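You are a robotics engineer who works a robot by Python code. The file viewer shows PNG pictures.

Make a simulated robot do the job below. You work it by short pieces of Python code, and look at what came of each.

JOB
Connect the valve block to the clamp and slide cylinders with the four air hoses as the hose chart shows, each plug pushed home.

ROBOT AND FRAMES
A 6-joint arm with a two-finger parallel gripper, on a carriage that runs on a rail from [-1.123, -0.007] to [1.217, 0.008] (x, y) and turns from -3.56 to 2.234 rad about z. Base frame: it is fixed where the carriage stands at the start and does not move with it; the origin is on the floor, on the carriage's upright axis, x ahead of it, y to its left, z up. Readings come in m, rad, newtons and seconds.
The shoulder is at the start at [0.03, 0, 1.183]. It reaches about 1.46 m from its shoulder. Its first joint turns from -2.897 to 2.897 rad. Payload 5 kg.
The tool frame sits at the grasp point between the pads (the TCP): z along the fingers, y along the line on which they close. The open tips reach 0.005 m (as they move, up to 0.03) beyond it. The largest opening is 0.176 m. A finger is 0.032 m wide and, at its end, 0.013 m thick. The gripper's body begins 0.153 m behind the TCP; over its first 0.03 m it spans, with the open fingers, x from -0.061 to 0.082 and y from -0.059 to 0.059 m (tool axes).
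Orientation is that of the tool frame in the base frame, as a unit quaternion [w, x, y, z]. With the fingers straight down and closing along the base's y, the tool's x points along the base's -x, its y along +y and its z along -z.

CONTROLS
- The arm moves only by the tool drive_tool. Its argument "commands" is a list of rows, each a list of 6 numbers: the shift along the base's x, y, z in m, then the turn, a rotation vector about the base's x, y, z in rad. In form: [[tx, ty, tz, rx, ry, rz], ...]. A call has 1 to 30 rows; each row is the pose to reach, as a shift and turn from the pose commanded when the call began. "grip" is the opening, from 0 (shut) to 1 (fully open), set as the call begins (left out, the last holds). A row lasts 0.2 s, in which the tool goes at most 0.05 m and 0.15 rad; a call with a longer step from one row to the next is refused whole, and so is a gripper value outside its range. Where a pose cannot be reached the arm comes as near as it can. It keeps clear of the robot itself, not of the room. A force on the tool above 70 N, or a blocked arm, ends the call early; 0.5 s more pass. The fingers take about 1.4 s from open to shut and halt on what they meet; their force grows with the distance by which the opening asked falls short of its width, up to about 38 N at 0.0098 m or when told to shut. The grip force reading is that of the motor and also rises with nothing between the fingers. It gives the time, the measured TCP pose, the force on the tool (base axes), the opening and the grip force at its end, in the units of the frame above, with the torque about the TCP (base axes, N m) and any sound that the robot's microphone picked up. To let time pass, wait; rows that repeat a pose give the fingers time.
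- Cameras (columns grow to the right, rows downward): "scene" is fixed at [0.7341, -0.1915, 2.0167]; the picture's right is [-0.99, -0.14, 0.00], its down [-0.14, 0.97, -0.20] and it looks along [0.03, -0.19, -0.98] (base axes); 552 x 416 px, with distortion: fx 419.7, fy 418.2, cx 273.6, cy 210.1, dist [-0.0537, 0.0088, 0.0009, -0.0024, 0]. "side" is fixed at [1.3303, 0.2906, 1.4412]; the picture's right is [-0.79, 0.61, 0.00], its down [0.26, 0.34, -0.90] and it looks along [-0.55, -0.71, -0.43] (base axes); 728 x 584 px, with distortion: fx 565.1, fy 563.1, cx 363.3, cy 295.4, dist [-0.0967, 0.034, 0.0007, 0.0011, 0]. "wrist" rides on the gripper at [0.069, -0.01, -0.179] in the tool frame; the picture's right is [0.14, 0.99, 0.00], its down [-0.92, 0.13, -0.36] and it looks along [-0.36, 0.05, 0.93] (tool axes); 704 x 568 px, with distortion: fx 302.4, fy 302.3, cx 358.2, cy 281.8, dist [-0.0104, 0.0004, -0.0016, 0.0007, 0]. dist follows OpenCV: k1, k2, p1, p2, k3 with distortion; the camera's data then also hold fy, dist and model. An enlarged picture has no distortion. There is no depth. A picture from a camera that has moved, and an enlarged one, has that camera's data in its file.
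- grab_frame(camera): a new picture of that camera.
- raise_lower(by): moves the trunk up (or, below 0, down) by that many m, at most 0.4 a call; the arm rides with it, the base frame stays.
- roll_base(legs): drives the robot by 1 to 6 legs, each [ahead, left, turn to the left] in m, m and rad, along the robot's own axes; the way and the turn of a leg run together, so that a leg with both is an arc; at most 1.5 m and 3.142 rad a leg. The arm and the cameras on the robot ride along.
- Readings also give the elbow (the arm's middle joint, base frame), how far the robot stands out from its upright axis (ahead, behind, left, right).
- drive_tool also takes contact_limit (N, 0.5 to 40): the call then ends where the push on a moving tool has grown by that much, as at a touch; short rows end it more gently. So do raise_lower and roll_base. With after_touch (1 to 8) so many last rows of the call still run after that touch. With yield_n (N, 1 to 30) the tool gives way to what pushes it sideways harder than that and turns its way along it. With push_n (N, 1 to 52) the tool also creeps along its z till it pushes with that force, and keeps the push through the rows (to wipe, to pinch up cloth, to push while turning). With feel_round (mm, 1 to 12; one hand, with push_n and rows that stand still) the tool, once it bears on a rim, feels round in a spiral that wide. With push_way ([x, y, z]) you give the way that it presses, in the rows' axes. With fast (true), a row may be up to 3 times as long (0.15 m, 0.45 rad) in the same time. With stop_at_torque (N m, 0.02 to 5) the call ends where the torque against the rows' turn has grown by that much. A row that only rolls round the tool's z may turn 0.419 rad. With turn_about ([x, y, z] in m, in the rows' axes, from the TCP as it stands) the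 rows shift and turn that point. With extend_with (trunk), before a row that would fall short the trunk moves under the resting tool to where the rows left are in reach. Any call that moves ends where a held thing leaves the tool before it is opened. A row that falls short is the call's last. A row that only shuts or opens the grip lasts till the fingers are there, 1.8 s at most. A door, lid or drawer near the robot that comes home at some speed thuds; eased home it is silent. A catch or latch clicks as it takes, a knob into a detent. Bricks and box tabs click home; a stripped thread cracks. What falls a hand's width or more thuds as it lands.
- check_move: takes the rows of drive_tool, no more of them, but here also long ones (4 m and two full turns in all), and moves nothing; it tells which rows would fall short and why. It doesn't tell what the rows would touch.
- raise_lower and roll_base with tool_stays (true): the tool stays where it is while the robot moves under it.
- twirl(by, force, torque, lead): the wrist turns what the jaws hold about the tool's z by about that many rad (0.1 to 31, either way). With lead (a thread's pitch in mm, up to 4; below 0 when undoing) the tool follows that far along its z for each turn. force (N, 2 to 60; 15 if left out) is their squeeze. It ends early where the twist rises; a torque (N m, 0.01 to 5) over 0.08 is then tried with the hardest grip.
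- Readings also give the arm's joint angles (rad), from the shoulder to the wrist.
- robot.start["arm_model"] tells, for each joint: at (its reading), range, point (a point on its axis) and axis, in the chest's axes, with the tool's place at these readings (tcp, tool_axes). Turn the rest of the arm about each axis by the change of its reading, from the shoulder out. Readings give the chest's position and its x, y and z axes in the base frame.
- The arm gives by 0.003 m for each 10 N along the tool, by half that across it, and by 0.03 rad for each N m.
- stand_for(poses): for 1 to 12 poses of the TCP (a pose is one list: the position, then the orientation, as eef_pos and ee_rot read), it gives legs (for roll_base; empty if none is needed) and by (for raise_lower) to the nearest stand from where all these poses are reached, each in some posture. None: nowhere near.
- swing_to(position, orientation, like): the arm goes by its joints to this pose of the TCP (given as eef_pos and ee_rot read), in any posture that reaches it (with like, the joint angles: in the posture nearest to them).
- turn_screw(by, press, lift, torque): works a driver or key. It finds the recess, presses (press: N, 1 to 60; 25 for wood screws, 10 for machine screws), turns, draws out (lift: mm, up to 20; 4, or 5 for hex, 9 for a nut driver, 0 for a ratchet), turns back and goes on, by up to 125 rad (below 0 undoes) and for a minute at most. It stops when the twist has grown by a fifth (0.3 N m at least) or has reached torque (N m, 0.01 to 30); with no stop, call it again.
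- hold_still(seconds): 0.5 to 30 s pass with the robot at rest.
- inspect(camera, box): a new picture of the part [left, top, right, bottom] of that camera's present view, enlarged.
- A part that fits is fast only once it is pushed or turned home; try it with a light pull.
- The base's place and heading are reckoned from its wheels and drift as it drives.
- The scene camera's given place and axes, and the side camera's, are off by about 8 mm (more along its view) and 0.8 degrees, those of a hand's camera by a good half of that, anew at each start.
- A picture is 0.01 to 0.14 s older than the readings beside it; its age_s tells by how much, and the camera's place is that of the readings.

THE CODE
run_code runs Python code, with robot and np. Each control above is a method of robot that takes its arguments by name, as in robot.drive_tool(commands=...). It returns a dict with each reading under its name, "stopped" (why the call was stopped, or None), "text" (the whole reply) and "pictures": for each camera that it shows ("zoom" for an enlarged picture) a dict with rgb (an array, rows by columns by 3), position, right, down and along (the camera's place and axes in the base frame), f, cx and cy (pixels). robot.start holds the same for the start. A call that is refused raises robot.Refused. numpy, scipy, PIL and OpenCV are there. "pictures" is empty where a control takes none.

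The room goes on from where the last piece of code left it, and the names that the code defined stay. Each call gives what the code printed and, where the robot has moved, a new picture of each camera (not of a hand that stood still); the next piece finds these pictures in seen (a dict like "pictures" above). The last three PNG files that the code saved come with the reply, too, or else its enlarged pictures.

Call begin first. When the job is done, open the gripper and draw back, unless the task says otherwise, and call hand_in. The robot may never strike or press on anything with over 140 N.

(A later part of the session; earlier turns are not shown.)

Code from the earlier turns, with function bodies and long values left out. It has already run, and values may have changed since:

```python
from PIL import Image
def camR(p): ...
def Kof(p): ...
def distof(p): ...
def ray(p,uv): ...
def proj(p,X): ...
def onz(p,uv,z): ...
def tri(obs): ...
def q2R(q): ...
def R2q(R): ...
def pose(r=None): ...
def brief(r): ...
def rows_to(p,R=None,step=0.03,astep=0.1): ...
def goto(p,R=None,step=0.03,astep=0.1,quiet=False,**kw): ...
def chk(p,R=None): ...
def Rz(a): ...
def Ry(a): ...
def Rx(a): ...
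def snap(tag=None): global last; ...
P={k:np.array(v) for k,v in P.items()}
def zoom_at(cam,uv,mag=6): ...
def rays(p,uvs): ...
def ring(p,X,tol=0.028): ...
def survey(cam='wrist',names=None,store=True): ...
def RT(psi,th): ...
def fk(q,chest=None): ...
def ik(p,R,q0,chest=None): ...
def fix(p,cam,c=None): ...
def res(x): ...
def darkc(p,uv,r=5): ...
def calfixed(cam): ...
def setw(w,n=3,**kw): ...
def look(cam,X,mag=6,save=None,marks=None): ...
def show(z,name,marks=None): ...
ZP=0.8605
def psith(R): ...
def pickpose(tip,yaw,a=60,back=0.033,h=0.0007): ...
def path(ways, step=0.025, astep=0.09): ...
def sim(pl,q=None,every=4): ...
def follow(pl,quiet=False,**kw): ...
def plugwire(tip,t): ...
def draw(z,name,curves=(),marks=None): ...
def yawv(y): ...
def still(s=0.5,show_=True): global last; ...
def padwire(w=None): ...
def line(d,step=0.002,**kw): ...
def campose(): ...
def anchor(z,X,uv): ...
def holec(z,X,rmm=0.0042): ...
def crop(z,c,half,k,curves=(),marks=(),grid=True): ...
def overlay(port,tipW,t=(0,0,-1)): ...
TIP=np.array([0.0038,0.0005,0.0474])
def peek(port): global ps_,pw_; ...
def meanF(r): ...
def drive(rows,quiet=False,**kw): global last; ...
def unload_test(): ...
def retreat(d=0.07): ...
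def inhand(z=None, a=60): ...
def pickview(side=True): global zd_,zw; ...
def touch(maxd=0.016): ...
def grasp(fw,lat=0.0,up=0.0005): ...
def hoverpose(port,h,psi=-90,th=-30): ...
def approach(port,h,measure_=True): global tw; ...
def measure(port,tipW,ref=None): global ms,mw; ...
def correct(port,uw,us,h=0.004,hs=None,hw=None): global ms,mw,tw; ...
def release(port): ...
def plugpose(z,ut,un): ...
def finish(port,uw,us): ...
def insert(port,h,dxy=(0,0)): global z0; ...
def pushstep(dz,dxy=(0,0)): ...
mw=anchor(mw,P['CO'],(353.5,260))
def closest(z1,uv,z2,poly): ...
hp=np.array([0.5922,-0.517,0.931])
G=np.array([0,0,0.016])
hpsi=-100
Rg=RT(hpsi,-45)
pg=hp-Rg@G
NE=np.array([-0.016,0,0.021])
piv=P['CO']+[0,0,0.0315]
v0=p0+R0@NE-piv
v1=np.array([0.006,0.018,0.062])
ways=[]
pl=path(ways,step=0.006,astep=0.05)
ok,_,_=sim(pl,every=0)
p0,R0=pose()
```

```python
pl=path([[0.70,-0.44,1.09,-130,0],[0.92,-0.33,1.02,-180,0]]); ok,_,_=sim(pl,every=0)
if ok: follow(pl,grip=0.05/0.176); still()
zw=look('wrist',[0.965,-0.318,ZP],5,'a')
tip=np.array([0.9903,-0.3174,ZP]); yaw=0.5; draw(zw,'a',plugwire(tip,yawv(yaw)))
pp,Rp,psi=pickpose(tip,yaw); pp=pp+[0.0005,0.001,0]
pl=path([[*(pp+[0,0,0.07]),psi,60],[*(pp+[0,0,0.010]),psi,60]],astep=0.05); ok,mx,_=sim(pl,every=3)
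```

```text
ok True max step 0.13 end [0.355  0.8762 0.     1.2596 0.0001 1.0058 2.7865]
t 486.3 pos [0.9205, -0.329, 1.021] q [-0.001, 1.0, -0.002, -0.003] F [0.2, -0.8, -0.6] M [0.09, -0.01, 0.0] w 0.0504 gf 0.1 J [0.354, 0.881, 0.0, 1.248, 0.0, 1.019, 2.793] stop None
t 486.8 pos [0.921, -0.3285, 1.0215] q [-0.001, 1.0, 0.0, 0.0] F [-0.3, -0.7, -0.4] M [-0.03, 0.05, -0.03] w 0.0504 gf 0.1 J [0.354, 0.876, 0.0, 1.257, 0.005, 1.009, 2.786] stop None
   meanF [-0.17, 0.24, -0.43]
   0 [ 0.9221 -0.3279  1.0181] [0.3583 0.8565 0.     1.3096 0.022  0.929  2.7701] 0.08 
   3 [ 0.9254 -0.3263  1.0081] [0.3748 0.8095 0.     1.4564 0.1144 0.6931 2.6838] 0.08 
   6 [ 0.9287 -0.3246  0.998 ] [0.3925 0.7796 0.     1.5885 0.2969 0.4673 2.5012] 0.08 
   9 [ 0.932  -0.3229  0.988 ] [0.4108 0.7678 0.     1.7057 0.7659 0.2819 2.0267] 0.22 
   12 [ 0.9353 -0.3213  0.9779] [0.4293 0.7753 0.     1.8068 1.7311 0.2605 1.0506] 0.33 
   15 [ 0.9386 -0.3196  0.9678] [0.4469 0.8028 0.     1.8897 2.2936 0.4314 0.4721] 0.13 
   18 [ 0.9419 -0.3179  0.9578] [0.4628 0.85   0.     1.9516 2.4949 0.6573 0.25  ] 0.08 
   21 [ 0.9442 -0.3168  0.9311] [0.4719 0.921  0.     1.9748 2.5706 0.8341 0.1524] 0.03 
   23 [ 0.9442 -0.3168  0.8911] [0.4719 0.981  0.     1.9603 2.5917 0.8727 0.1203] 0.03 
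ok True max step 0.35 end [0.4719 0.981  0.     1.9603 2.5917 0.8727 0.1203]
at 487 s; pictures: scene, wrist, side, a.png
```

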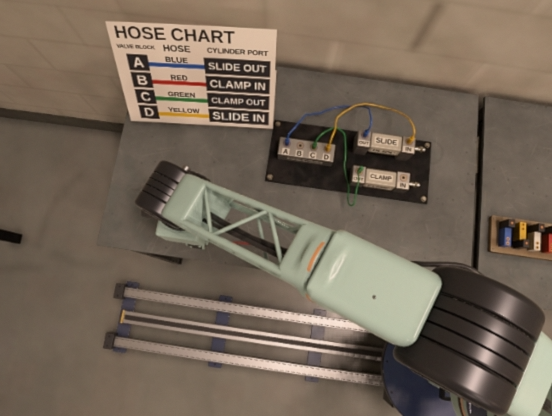

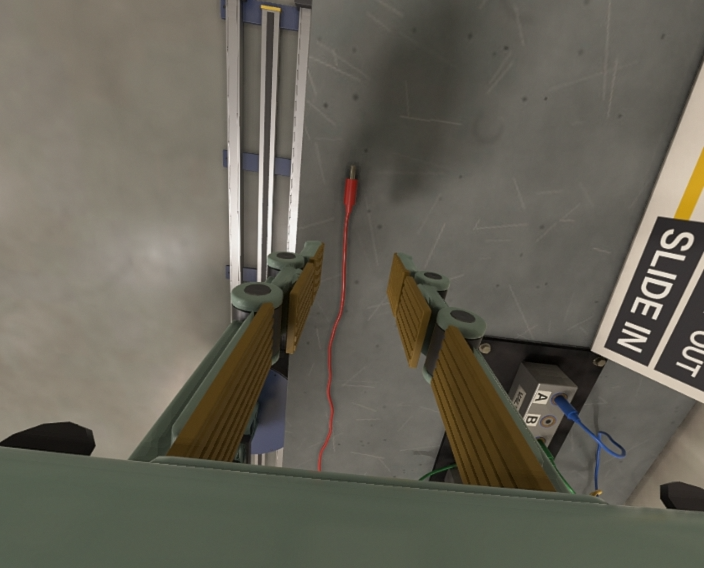

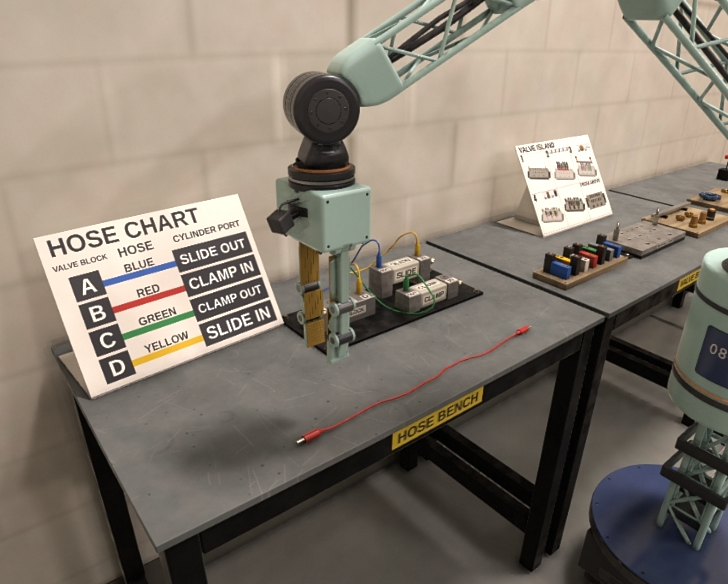

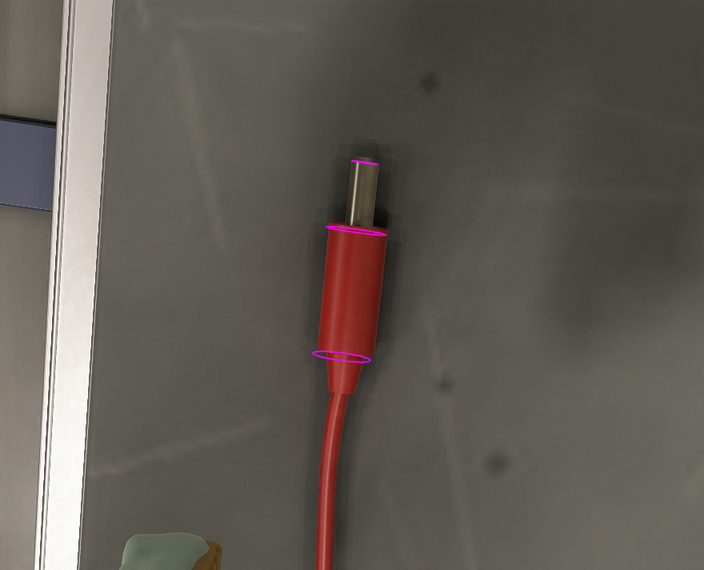

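```python
tip,yaw=plugpose(zw,(365,158),(341,393))
pp,Rp,psi=pickpose(tip,yaw); pp=pp+[-0.0005,0.001,0]
pl=path([[*(pp+[0,0,0.07]),psi,60],[*(pp+[0,0,0.010]),psi,60]],astep=0.05); ok,mx,_=sim(pl,every=0)
if ok:
    follow(pl,grip=0.028/0.176); still(); touch(0.02); pickview()
```

```text
tip [ 0.9911 -0.3176  0.8605] len 0.04994516029972773 yaw 1.3412537825580475
ok True max step 0.34 end [0.4784 0.982  0.     1.955  2.5661 0.8713 0.128 ]
t 492.1 pos [0.9445, -0.3169, 0.8914] q [-0.007, 0.865, 0.009, 0.501] F [0.1, 1.2, -0.6] M [-0.03, 0.01, -0.01] w 0.0285 gf 0.1 J [0.478, 0.984, 0.0, 1.955, 2.567, 0.876, 0.129] stop None
t 492.6 pos [0.9443, -0.3167, 0.8913] q [-0.006, 0.865, 0.009, 0.501] F [0.0, -0.2, 0.4] M [-0.01, 0.0, 0.02] w 0.0285 gf 0.2 J [0.476, 0.983, 0.0, 1.955, 2.569, 0.873, 0.129] stop None
   meanF [0.12, 0.35, 0.13]
  >> ["stopped in row 14: the force on the tool changed by as much as was asked; the commanded pose now lies on the row's line, as far along as the tool got"]
touch True [0.9441, -0.3191, 0.8782] [-0.2   0.08  0.36]
at 496 s; pictures: scene, wrist, side, a.png, b.png
```

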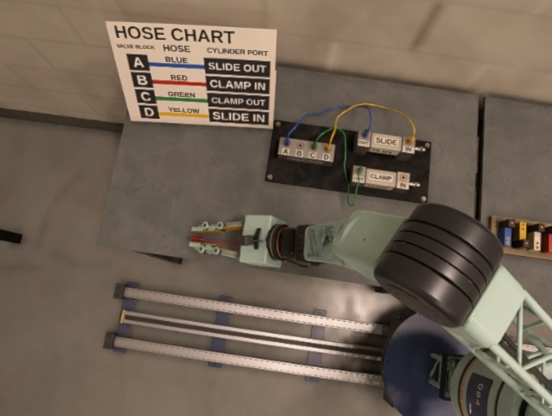

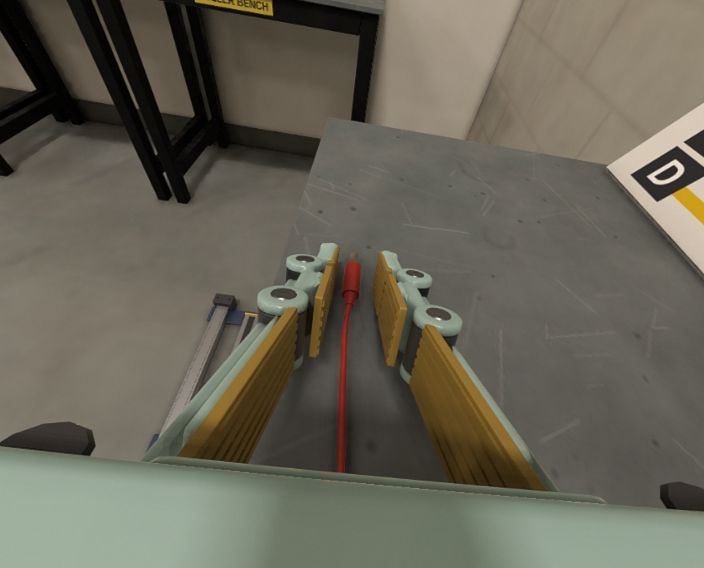

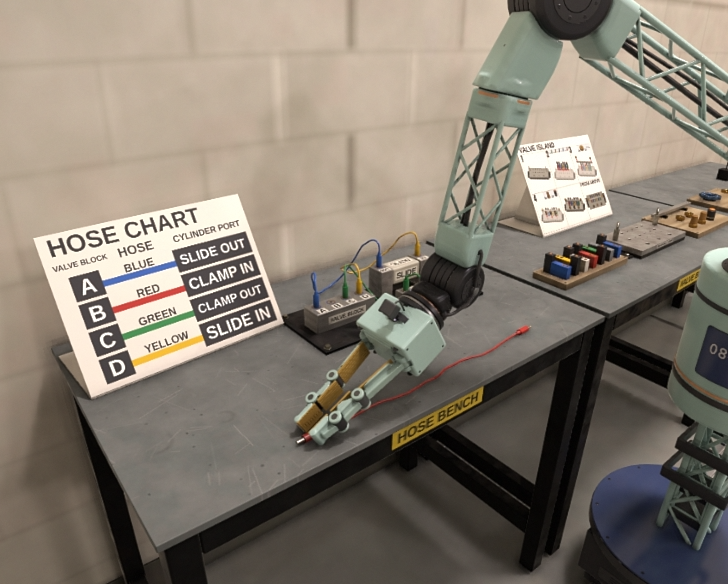

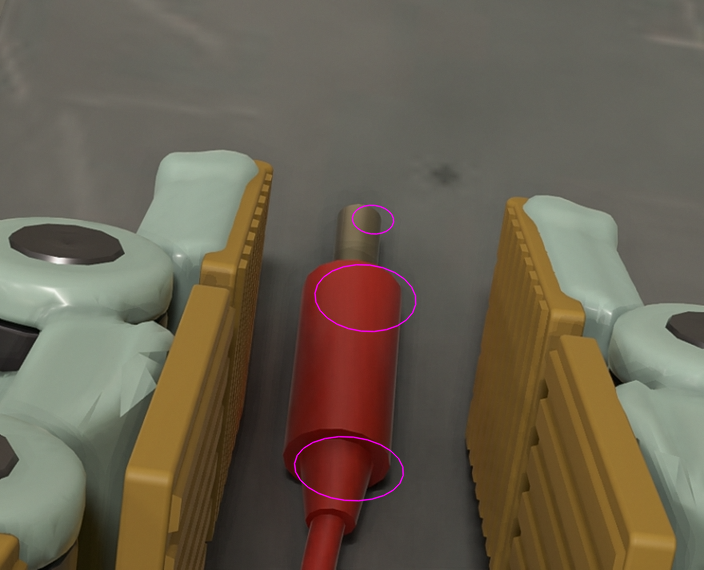

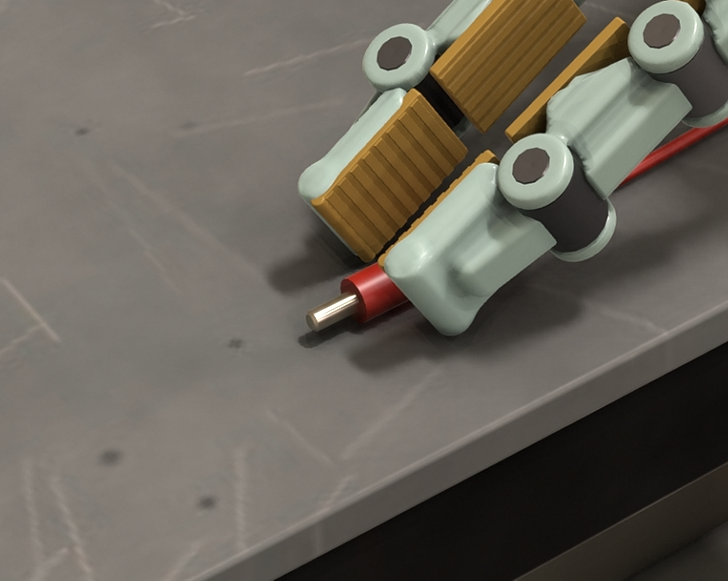

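```python
if grasp(-0.0006,-0.002):
    pickview(False); Image.open('a.png').save('c.png')
    ph=hoverpose('B',0.05)
    pl=path([[0.92,-0.36,0.96,psi,60],[0.87,-0.44,1.0,-170,45],[0.79,-0.50,1.04,-130,0],[ph[0],-0.56,1.05,-90,-30],[ph[0],ph[1],1.04,-90,-30],[*ph,-90,-30]],astep=0.07); ok,_,_=sim(pl,every=0)
    if ok: follow(pl); still()
    c=P['B']+[-0.03,0,0.03]
    zw=look('wrist',c,2.5,'a'); zd_=look('side',c+[-0.05,0,0],3.5,'b')
```

```text
t 498.1 pos [0.9423, -0.3174, 0.8783] q [-0.006, 0.865, 0.009, 0.501] F [-0.5, -1.0, 0.5] M [0.01, -0.04, -0.01] w 0.0128 gf 37.7 J [0.476, 1.002, 0.0, 1.951, 2.576, 0.885, 0.119] stop None
held True 0.0128
ok True max step 0.2 end [ 0.5577  0.7562  0.      1.7099 -0.9022  0.5711  1.7635]
t 509.1 pos [0.7116, -0.5933, 1.0008] q [0.182, 0.683, 0.681, -0.188] F [0.2, 0.7, -0.6] M [-0.02, -0.05, -0.02] w 0.0128 gf 37.7 J [0.555, 0.754, 0.0, 1.714, -0.913, 0.579, 1.777] stop None
t 509.6 pos [0.7116, -0.5936, 1.0008] q [0.182, 0.684, 0.682, -0.186] F [0.2, -0.1, 0.2] M [0.02, -0.01, 0.01] w 0.0128 gf 37.2 J [0.557, 0.754, 0.0, 1.714, -0.909, 0.578, 1.773] stop None
   meanF [-0.52, -0.18, 0.35]
at 510 s; pictures: scene, wrist, side, c.png, a.png, b.png
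```

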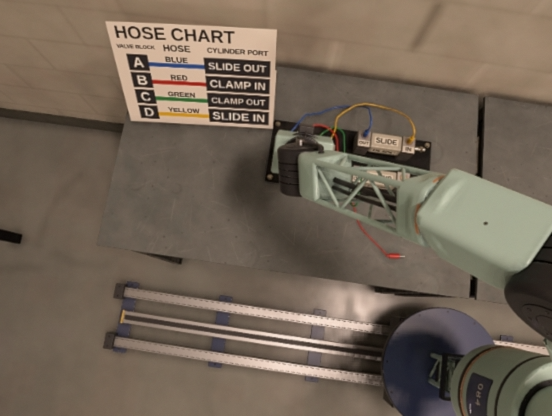

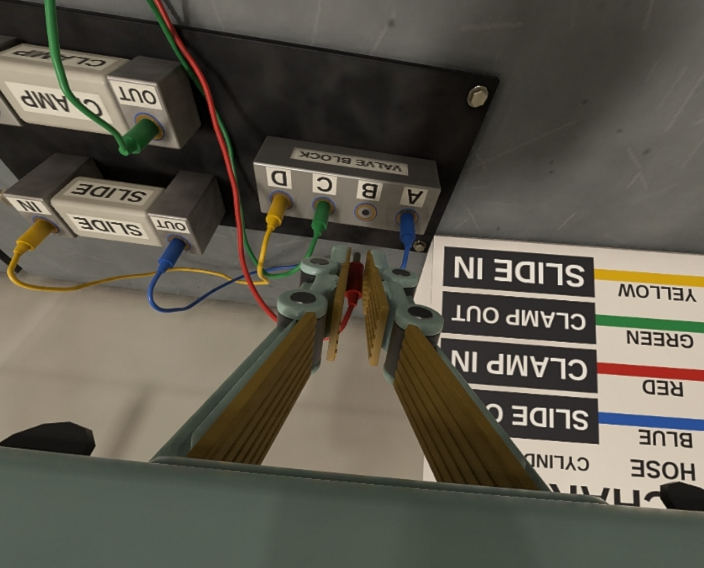

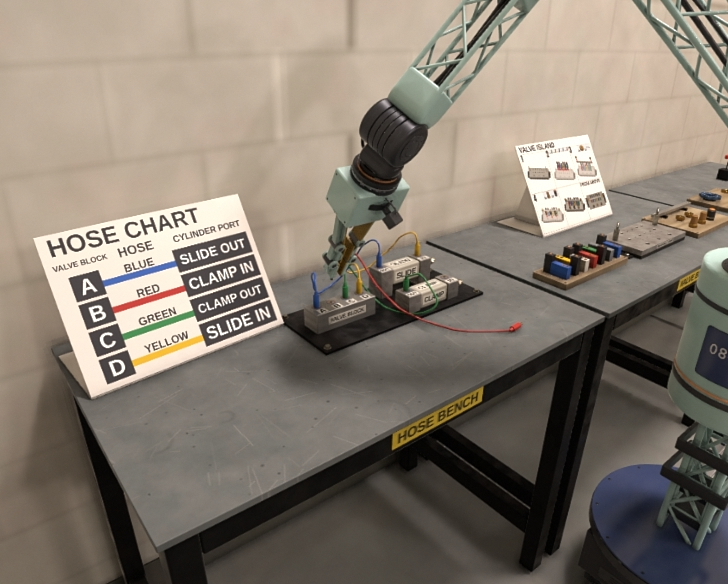

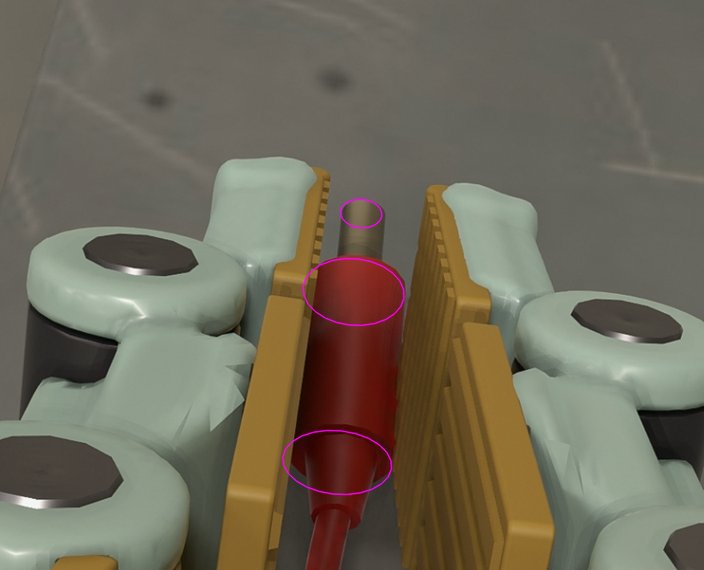

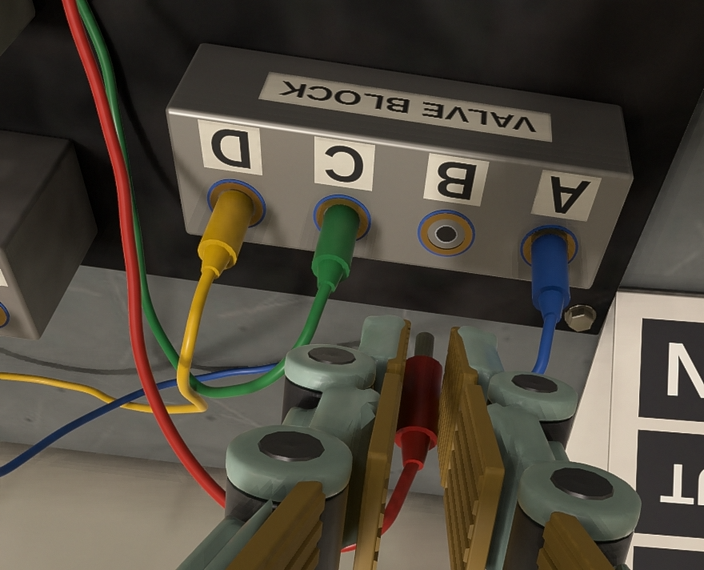

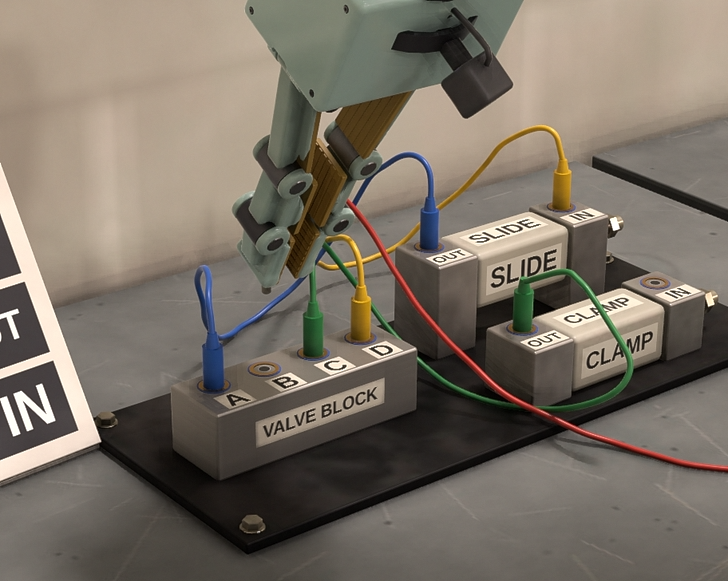

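```python
p0,R0=campose(); cur=p0+R0@TIP; d=P['B']-cur; drive([[d[0]-0.001,d[1],0,0,0,0]]*2,quiet=True); still(show_=False)
approach('B',0.012)
```

```text
t 513.2 pos [0.7143, -0.5926, 0.96] q [0.182, 0.685, 0.681, -0.187] F [0.0, -0.2, 0.3] M [0.03, 0.05, 0.02] w 0.0128 gf 37.5 J [0.555, 0.801, 0.0, 1.721, -0.977, 0.546, 1.855] stop None
   meanF [0.43, 0.33, -0.16]
hole px off [ 8.8933 -3.735 ]
[-0.0003 -0.0008  0.0107]
at 513 s; pictures: scene, wrist, side, a.png, b.png
```

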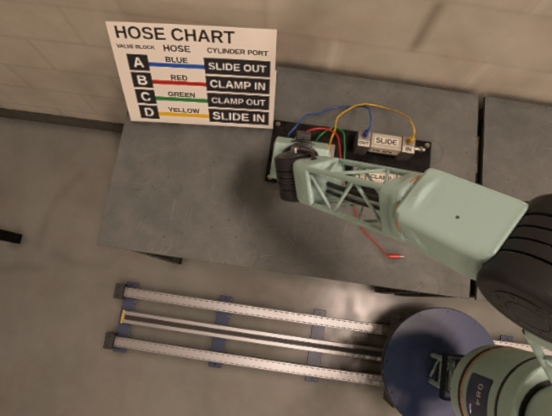

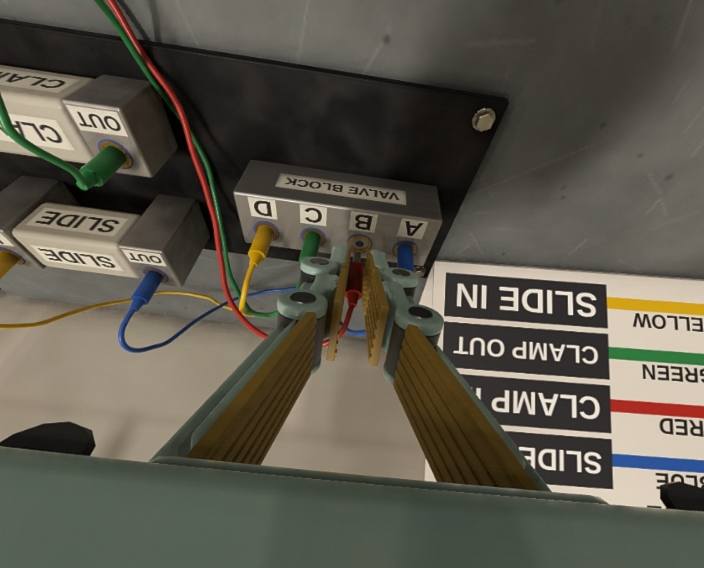

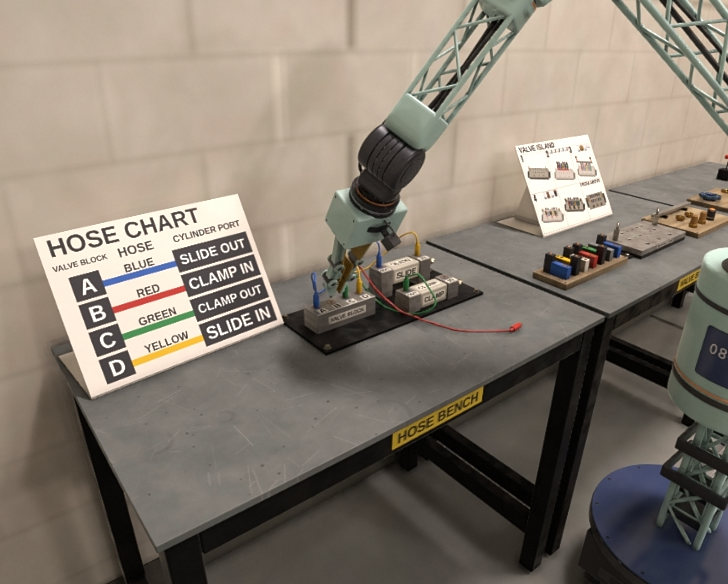

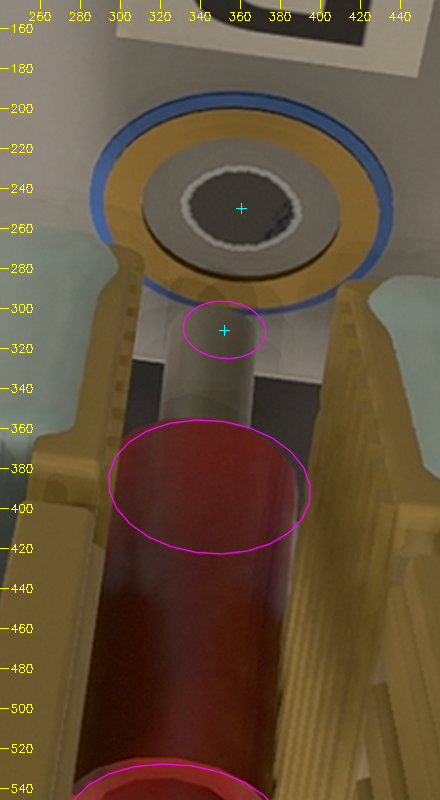

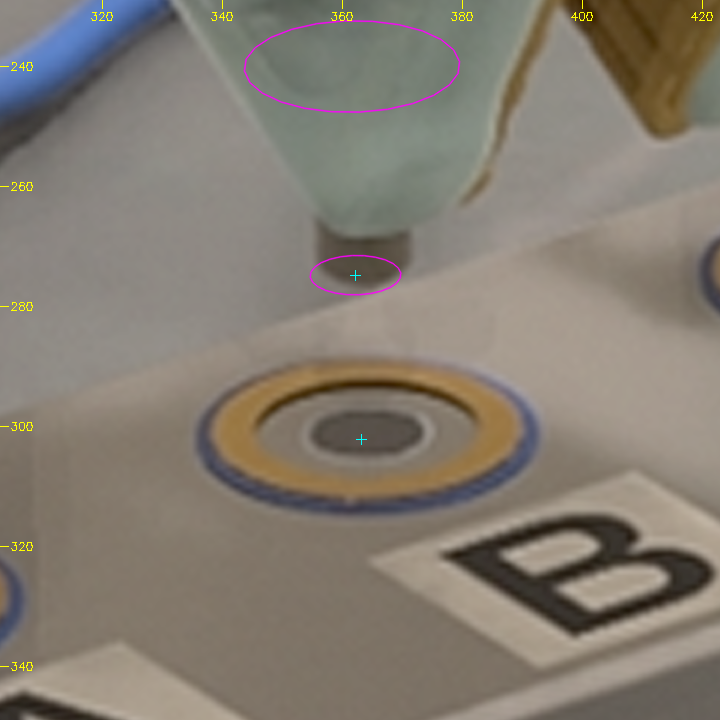

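```python
correct('B',(345,312.5),(363.6,273.8),0.0045,hs=(364.2,301.1))
```

```text
off [-0.0012 -0.0019  0.0101] [0.0001, 0.0001]
hole px off [  6.9402 -13.2832]
at 515 s; pictures: scene, wrist, side, a.png, b.png
```

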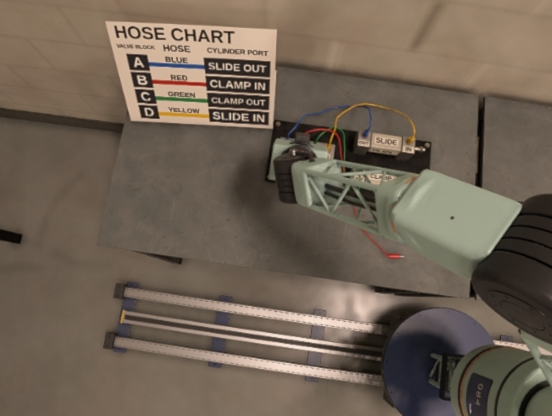

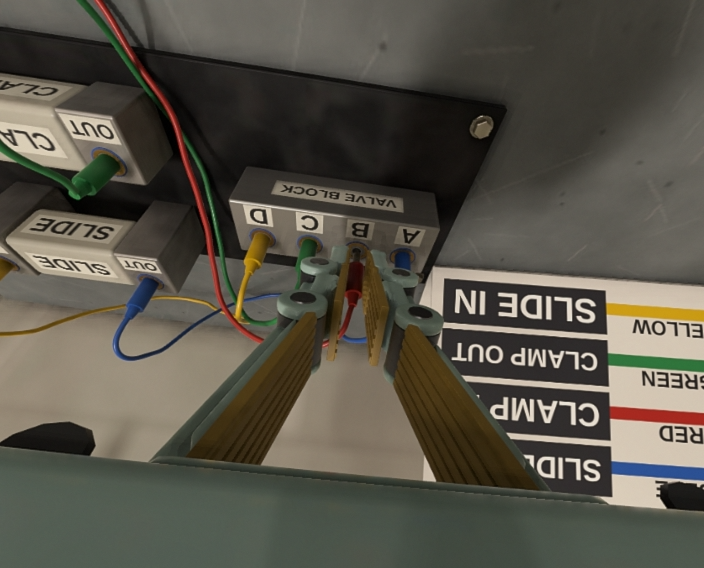

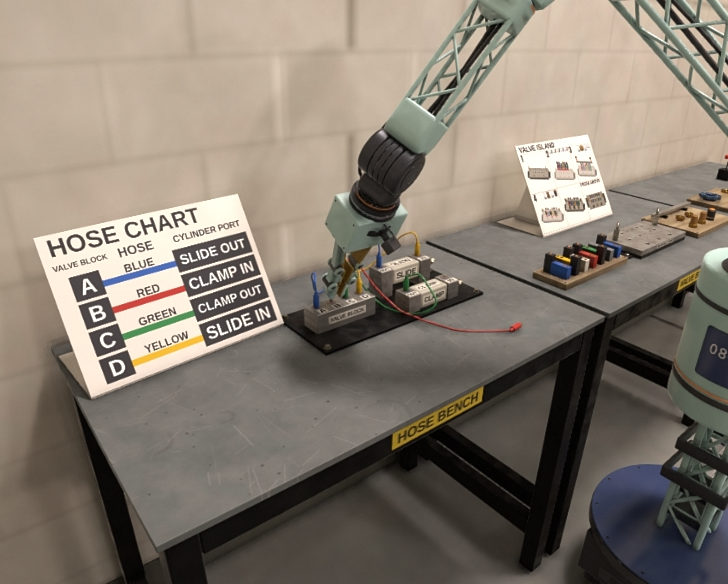

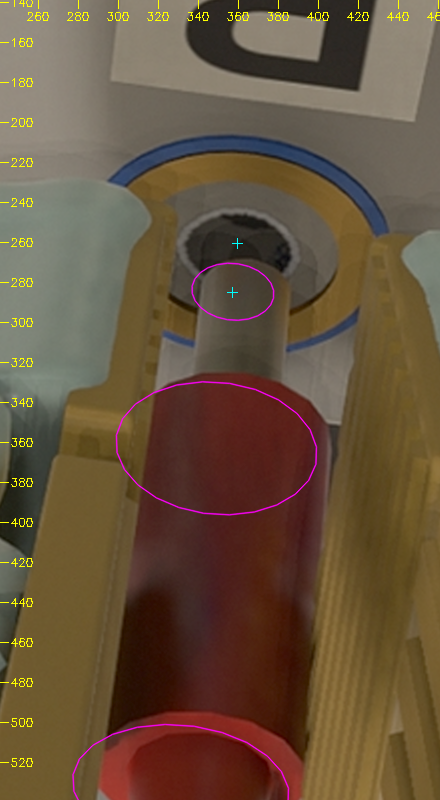

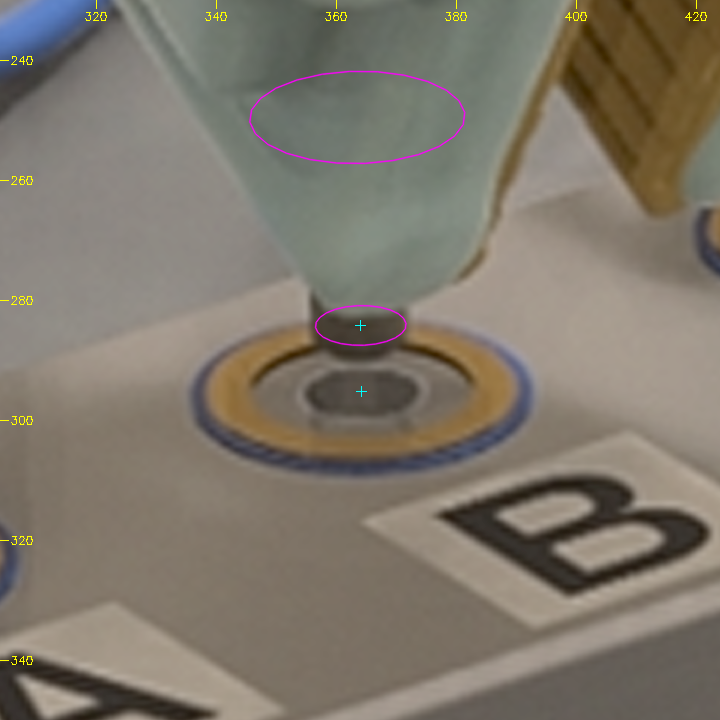

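```python
mw=anchor(mw,P['B'],(360,263.5))
okB=finish('B',(363,282.5),(363.6,287))
```

```text
off [0.0006 0.0005 0.0038] [0.0001, 0.0001]
first depth 4.1 [-0.36  0.    2.27]
   z 0.9453 F [-0.74  0.11  4.31] w 0.0128
   z 0.9433 F [-0.33 -1.12  3.03] w 0.0128
   z 0.9431 F [-0.83  1.44  5.18] w 0.0128
   z 0.9413 F [-1.47  0.33  6.81] w 0.0128
   z 0.9403 F [-1.25  0.22 10.05] w 0.0128
   z 0.9401 F [-0.94 -0.62 11.27] w 0.0128
  >> ['heard: snap']
   z 0.9377 F [-1.3  -0.27  9.1 ] w 0.0128
   z 0.9374 F [-1.87 -0.58 10.18] w 0.0128
   z 0.9372 F [-2.76 -0.25 15.2 ] w 0.0128
   z 0.9367 F [-3.61 -0.39 17.44] w 0.0128
snap True depth 15.2
at 528 s; pictures: scene, wrist, side, a.png, b.png
```

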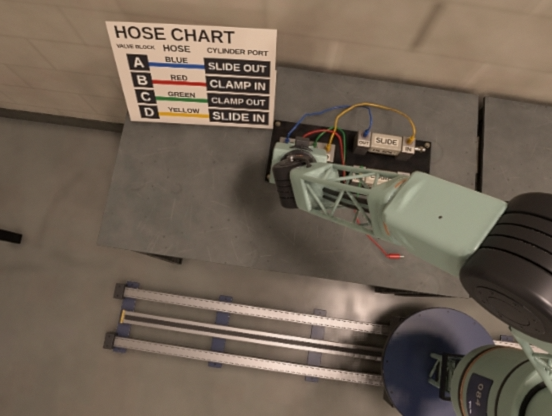

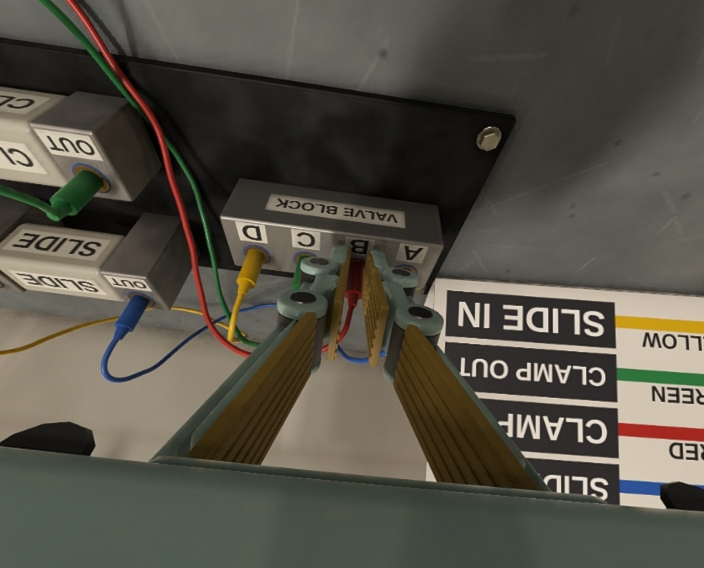

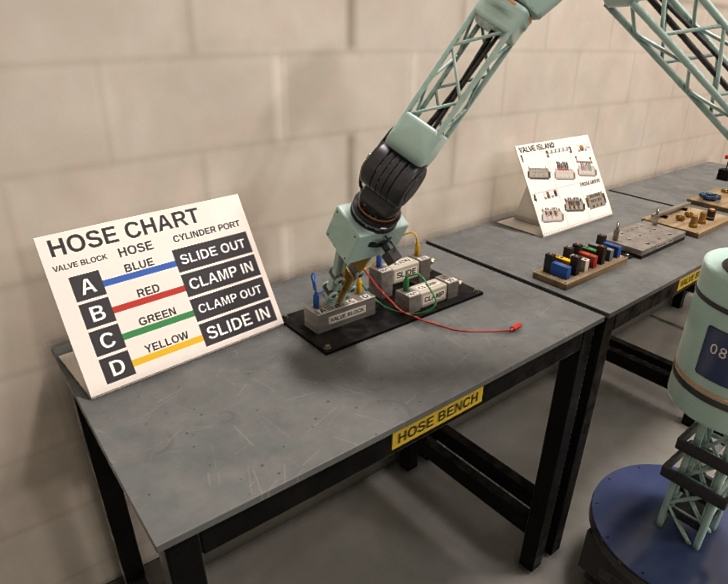

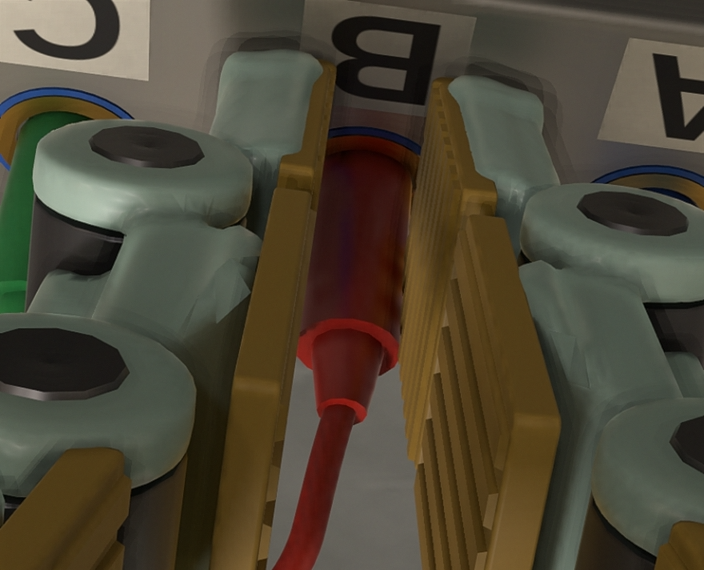

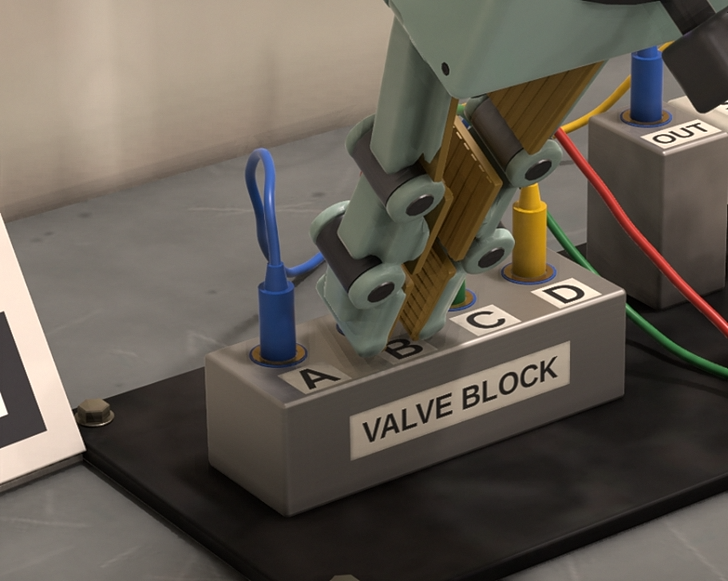

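```python
unload_test(); setw(0.020,3,quiet=True); retreat(0.09); still(); peek('B'); Image.open('b.png').save('c.png')
pl=path([[0.68,-0.46,1.08,-90,-20],[0.55,-0.38,1.08,-45,5],[0.44,-0.35,0.98,0,15]]); ok,_,_=sim(pl,every=0)
if ok: follow(pl,grip=0.07/0.176); still()
zw=look('wrist',[0.41,-0.35,ZP],3,'a'); zd_=look('side',[0.48,-0.42,ZP],4,'b')
```

```text
z 0.9369 F [-1.88 -1.1   9.02] w 0.0128
   z 0.937 F [-1.23 -0.7   2.27] w 0.0128
   z 0.9371 F [ 0.13 -0.88  0.38] w 0.0128
   z 0.9371 F [-0.08 -0.19 -2.36] w 0.0128
pull [-0.08 -0.19 -2.36]
   z 0.9371 F [ 0.29  0.16 -3.53] w 0.0128
t 537.1 pos [0.7157, -0.5471, 1.0142] q [0.184, 0.684, 0.681, -0.185] F [0.2, -0.8, -0.2] M [0.01, 0.03, -0.06] w 0.0206 gf 0.1 J [0.504, 0.716, 0.0, 1.768, -0.922, 0.588, 1.838] stop None
t 537.6 pos [0.7158, -0.5463, 1.0143] q [0.184, 0.684, 0.681, -0.185] F [0.2, 0.4, -0.4] M [0.04, -0.02, -0.01] w 0.0206 gf 0.0 J [0.504, 0.716, 0.0, 1.766, -0.918, 0.59, 1.833] stop None
   meanF [-0.29, 0.16, 0.27]
ok True max step 0.17 end [ 0.6131  0.5519  0.      2.1804 -0.2517  0.6404 -0.3935]
t 542.8 pos [0.4398, -0.3491, 0.9806] q [-0.128, -0.001, 0.992, 0.0] F [0.5, 0.3, -0.7] M [-0.04, -0.02, -0.01] w 0.0696 gf 0.0 J [0.616, 0.548, 0.0, 2.183, -0.251, 0.634, -0.401] stop None
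t 543.3 pos [0.4402, -0.3491, 0.9806] q [-0.13, 0.0, 0.992, 0.0] F [0.2, -0.5, 0.9] M [0.0, -0.01, -0.03] w 0.0696 gf 0.1 J [0.616, 0.55, 0.0, 2.182, -0.251, 0.637, -0.398] stop None
   meanF [0.14, -0.11, -0.02]
at 543 s; pictures: scene, wrist, side, c.png, a.png, b.png
```

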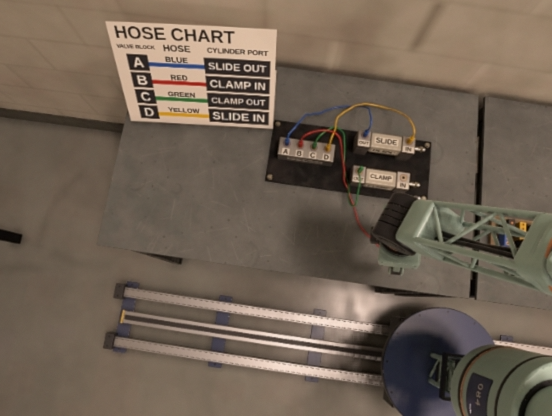

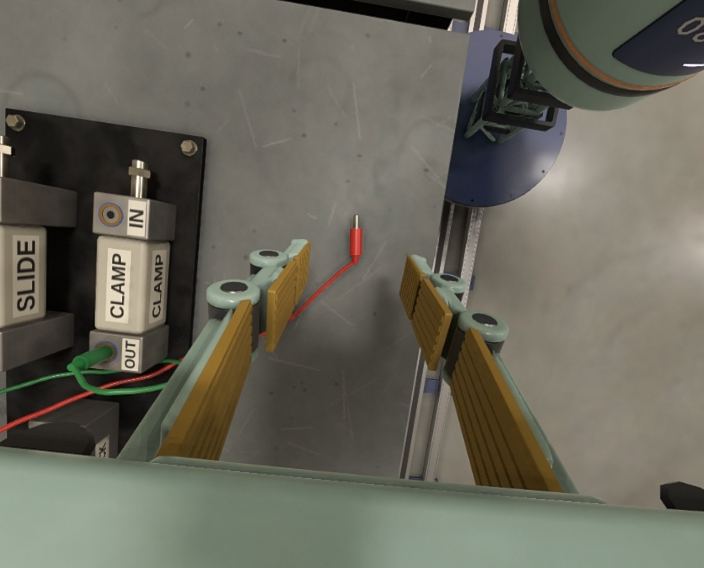

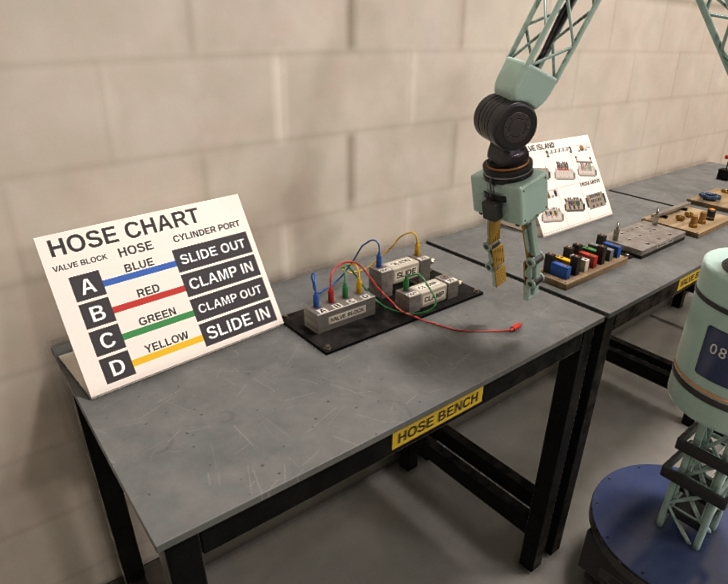

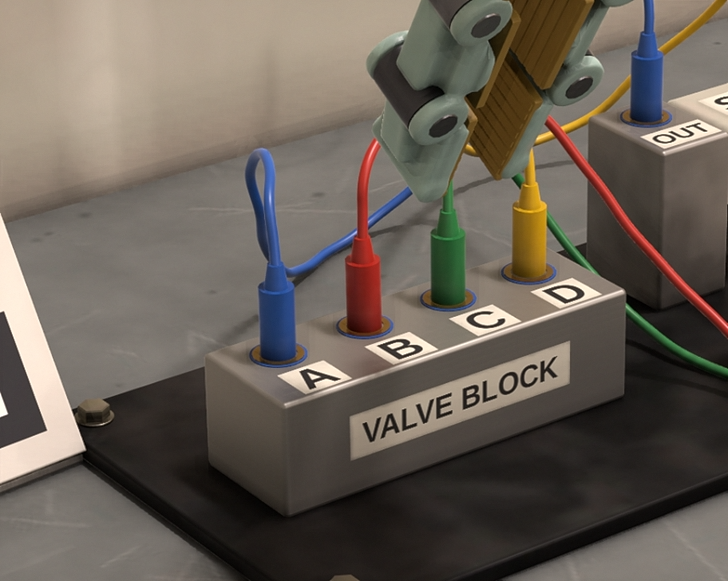

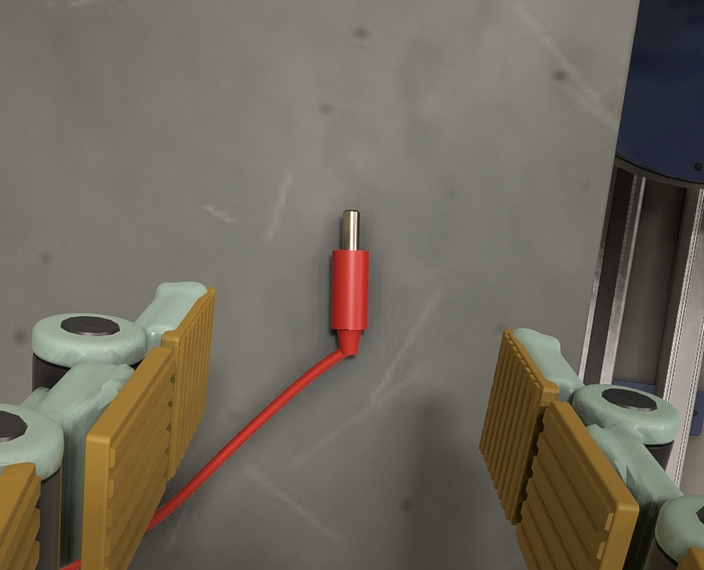

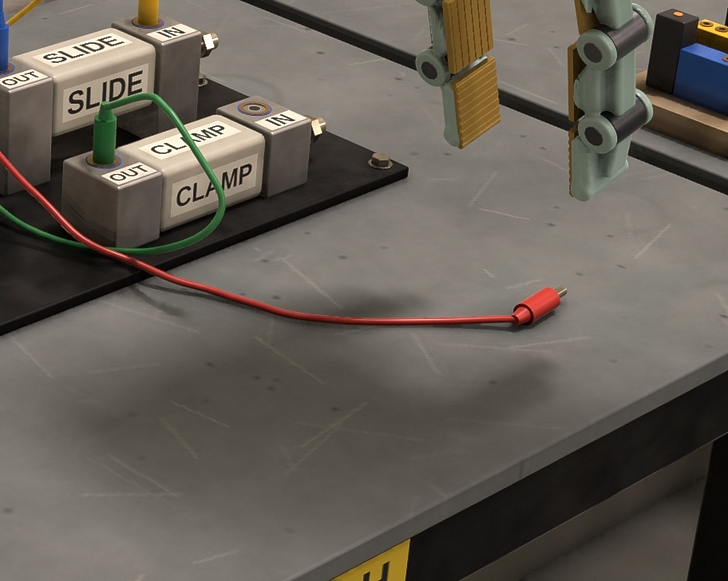

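```python
tip,yaw=plugpose(zw,(351,210),(349,354)); yaw%=360
pp,Rp,psi=pickpose(tip,yaw); pp=pp+[-0.001,0.002,0]; print(pp,psi)
pl=path([[*(pp+[0,0,0.07]),psi,60],[*(pp+[0,0,0.012]),psi,60]],astep=0.07); ok,mx,q=sim(pl,every=0)
if ok and mx<0.6:
    follow(pl,grip=0.026/0.176); still()
    touch(0.02); pickview()
```

```text
tip [ 0.3852 -0.354   0.8605] len 0.049394872808158456 yaw -173.0219233755559
[ 0.4305 -0.3464  0.8811] 6.9780766244441
ok True max step 0.07 end [ 0.4247  1.0053  0.      1.8368 -0.4847  1.3083 -0.1595]
t 546.7 pos [0.4321, -0.3455, 0.8902] q [-0.502, -0.054, 0.863, -0.03] F [-1.0, -0.5, -0.9] M [-0.02, -0.01, 0.01] w 0.0257 gf 0.1 J [0.424, 1.011, 0.0, 1.833, -0.485, 1.314, -0.162] stop None
t 547.2 pos [0.4318, -0.3457, 0.8905] q [-0.497, -0.056, 0.865, -0.031] F [-0.1, 0.4, 0.7] M [0.01, 0.03, -0.01] w 0.0257 gf 0.0 J [0.426, 1.005, 0.0, 1.836, -0.487, 1.307, -0.164] stop None
   meanF [0.07, 0.04, -0.07]
  >> ["stopped in row 17: the force on the tool changed by as much as was asked; the commanded pose now lies on the row's line, as far along as the tool got"]
touch True [0.4302, -0.3462, 0.878] [-0.2  -0.46  0.67]
at 552 s; pictures: scene, wrist, side, a.png, b.png
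```

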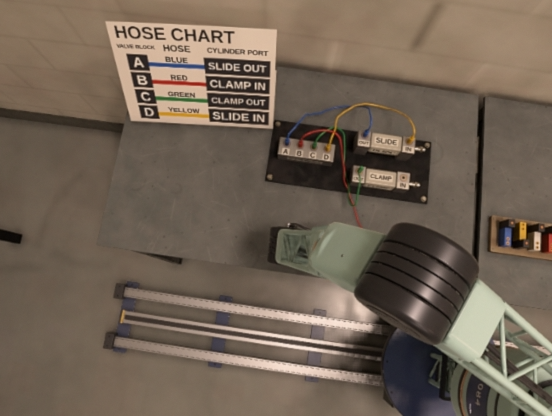

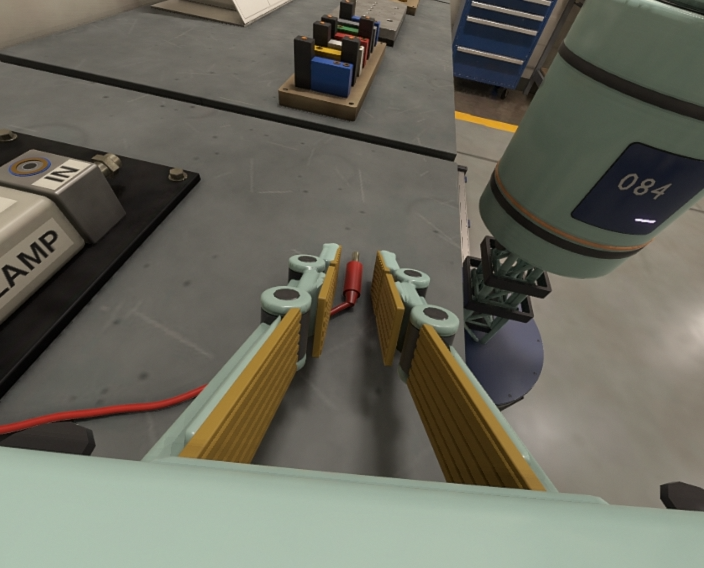

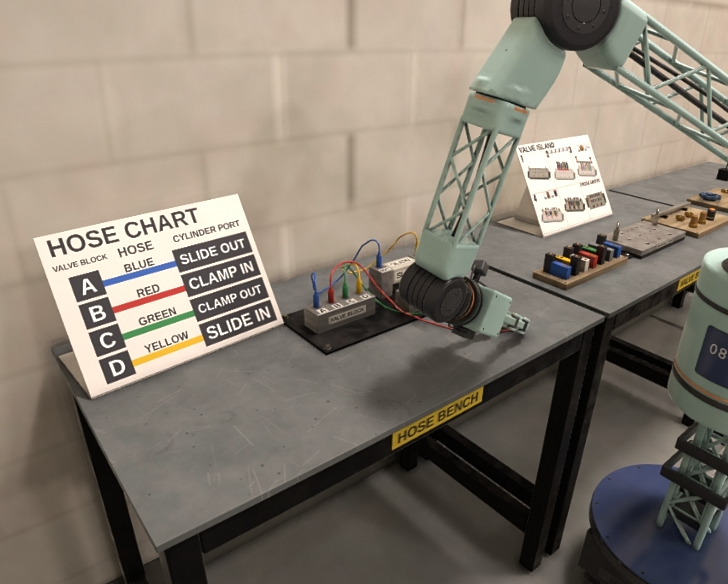

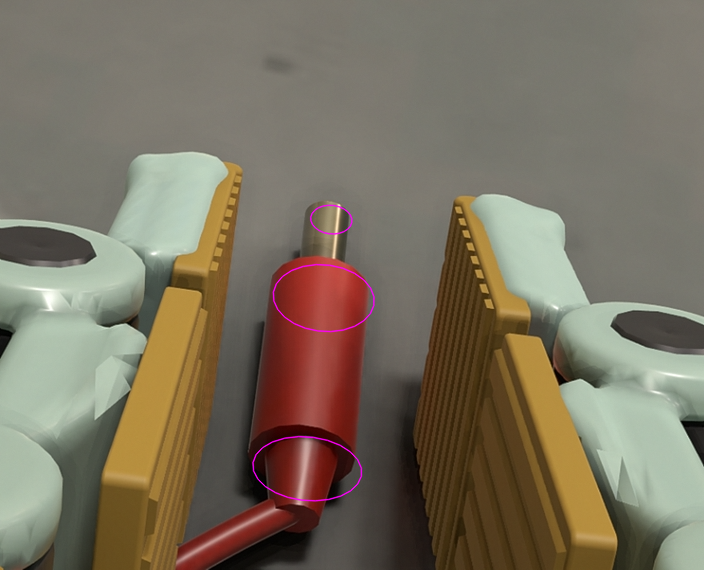

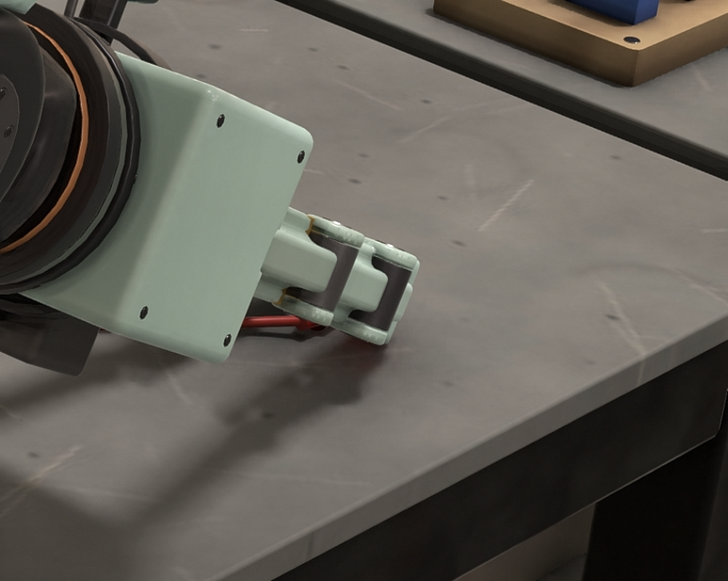

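```python
if grasp(0.0,-0.0007):
    pickview(False)
    pl=path([[0.44,-0.36,0.95,-15,55],[0.45,-0.38,1.0,-40,45],[0.47,-0.44,1.09,-50,20],[0.49,-0.50,1.14,-65,-5],[0.50,-0.57,1.16,-90,-30]],astep=0.06); ok,_,_=sim(pl,every=0)
    if ok: follow(pl); still()
    zd_=look('side',[0.58,-0.60,1.02],2.8,'b')
```

```text
t 553.2 pos [0.4317, -0.3474, 0.879] q [-0.497, -0.056, 0.865, -0.031] F [-0.6, -0.5, 0.2] M [-0.01, -0.01, 0.02] w 0.0129 gf 37.9 J [0.428, 1.026, 0.0, 1.829, -0.489, 1.293, -0.157] stop None
held True 0.0129
ok True max step 0.14 end [ 0.7082  0.3714  0.      2.057  -0.8695  0.5202  1.59  ]
t 564.5 pos [0.5011, -0.5702, 1.1598] q [0.181, 0.684, 0.682, -0.183] F [-0.6, -0.8, -0.9] M [-0.06, -0.07, 0.03] w 0.0129 gf 37.6 J [0.707, 0.374, 0.0, 2.051, -0.86, 0.529, 1.585] stop None
t 565.0 pos [0.5009, -0.5701, 1.1599] q [0.182, 0.684, 0.682, -0.182] F [0.9, 0.9, -1.1] M [0.01, 0.01, 0.0] w 0.0129 gf 37.7 J [0.709, 0.374, 0.0, 2.053, -0.864, 0.525, 1.587] stop None
   meanF [-0.32, 0.27, -0.06]
at 565 s; pictures: scene, wrist, side, a.png, b.png
```

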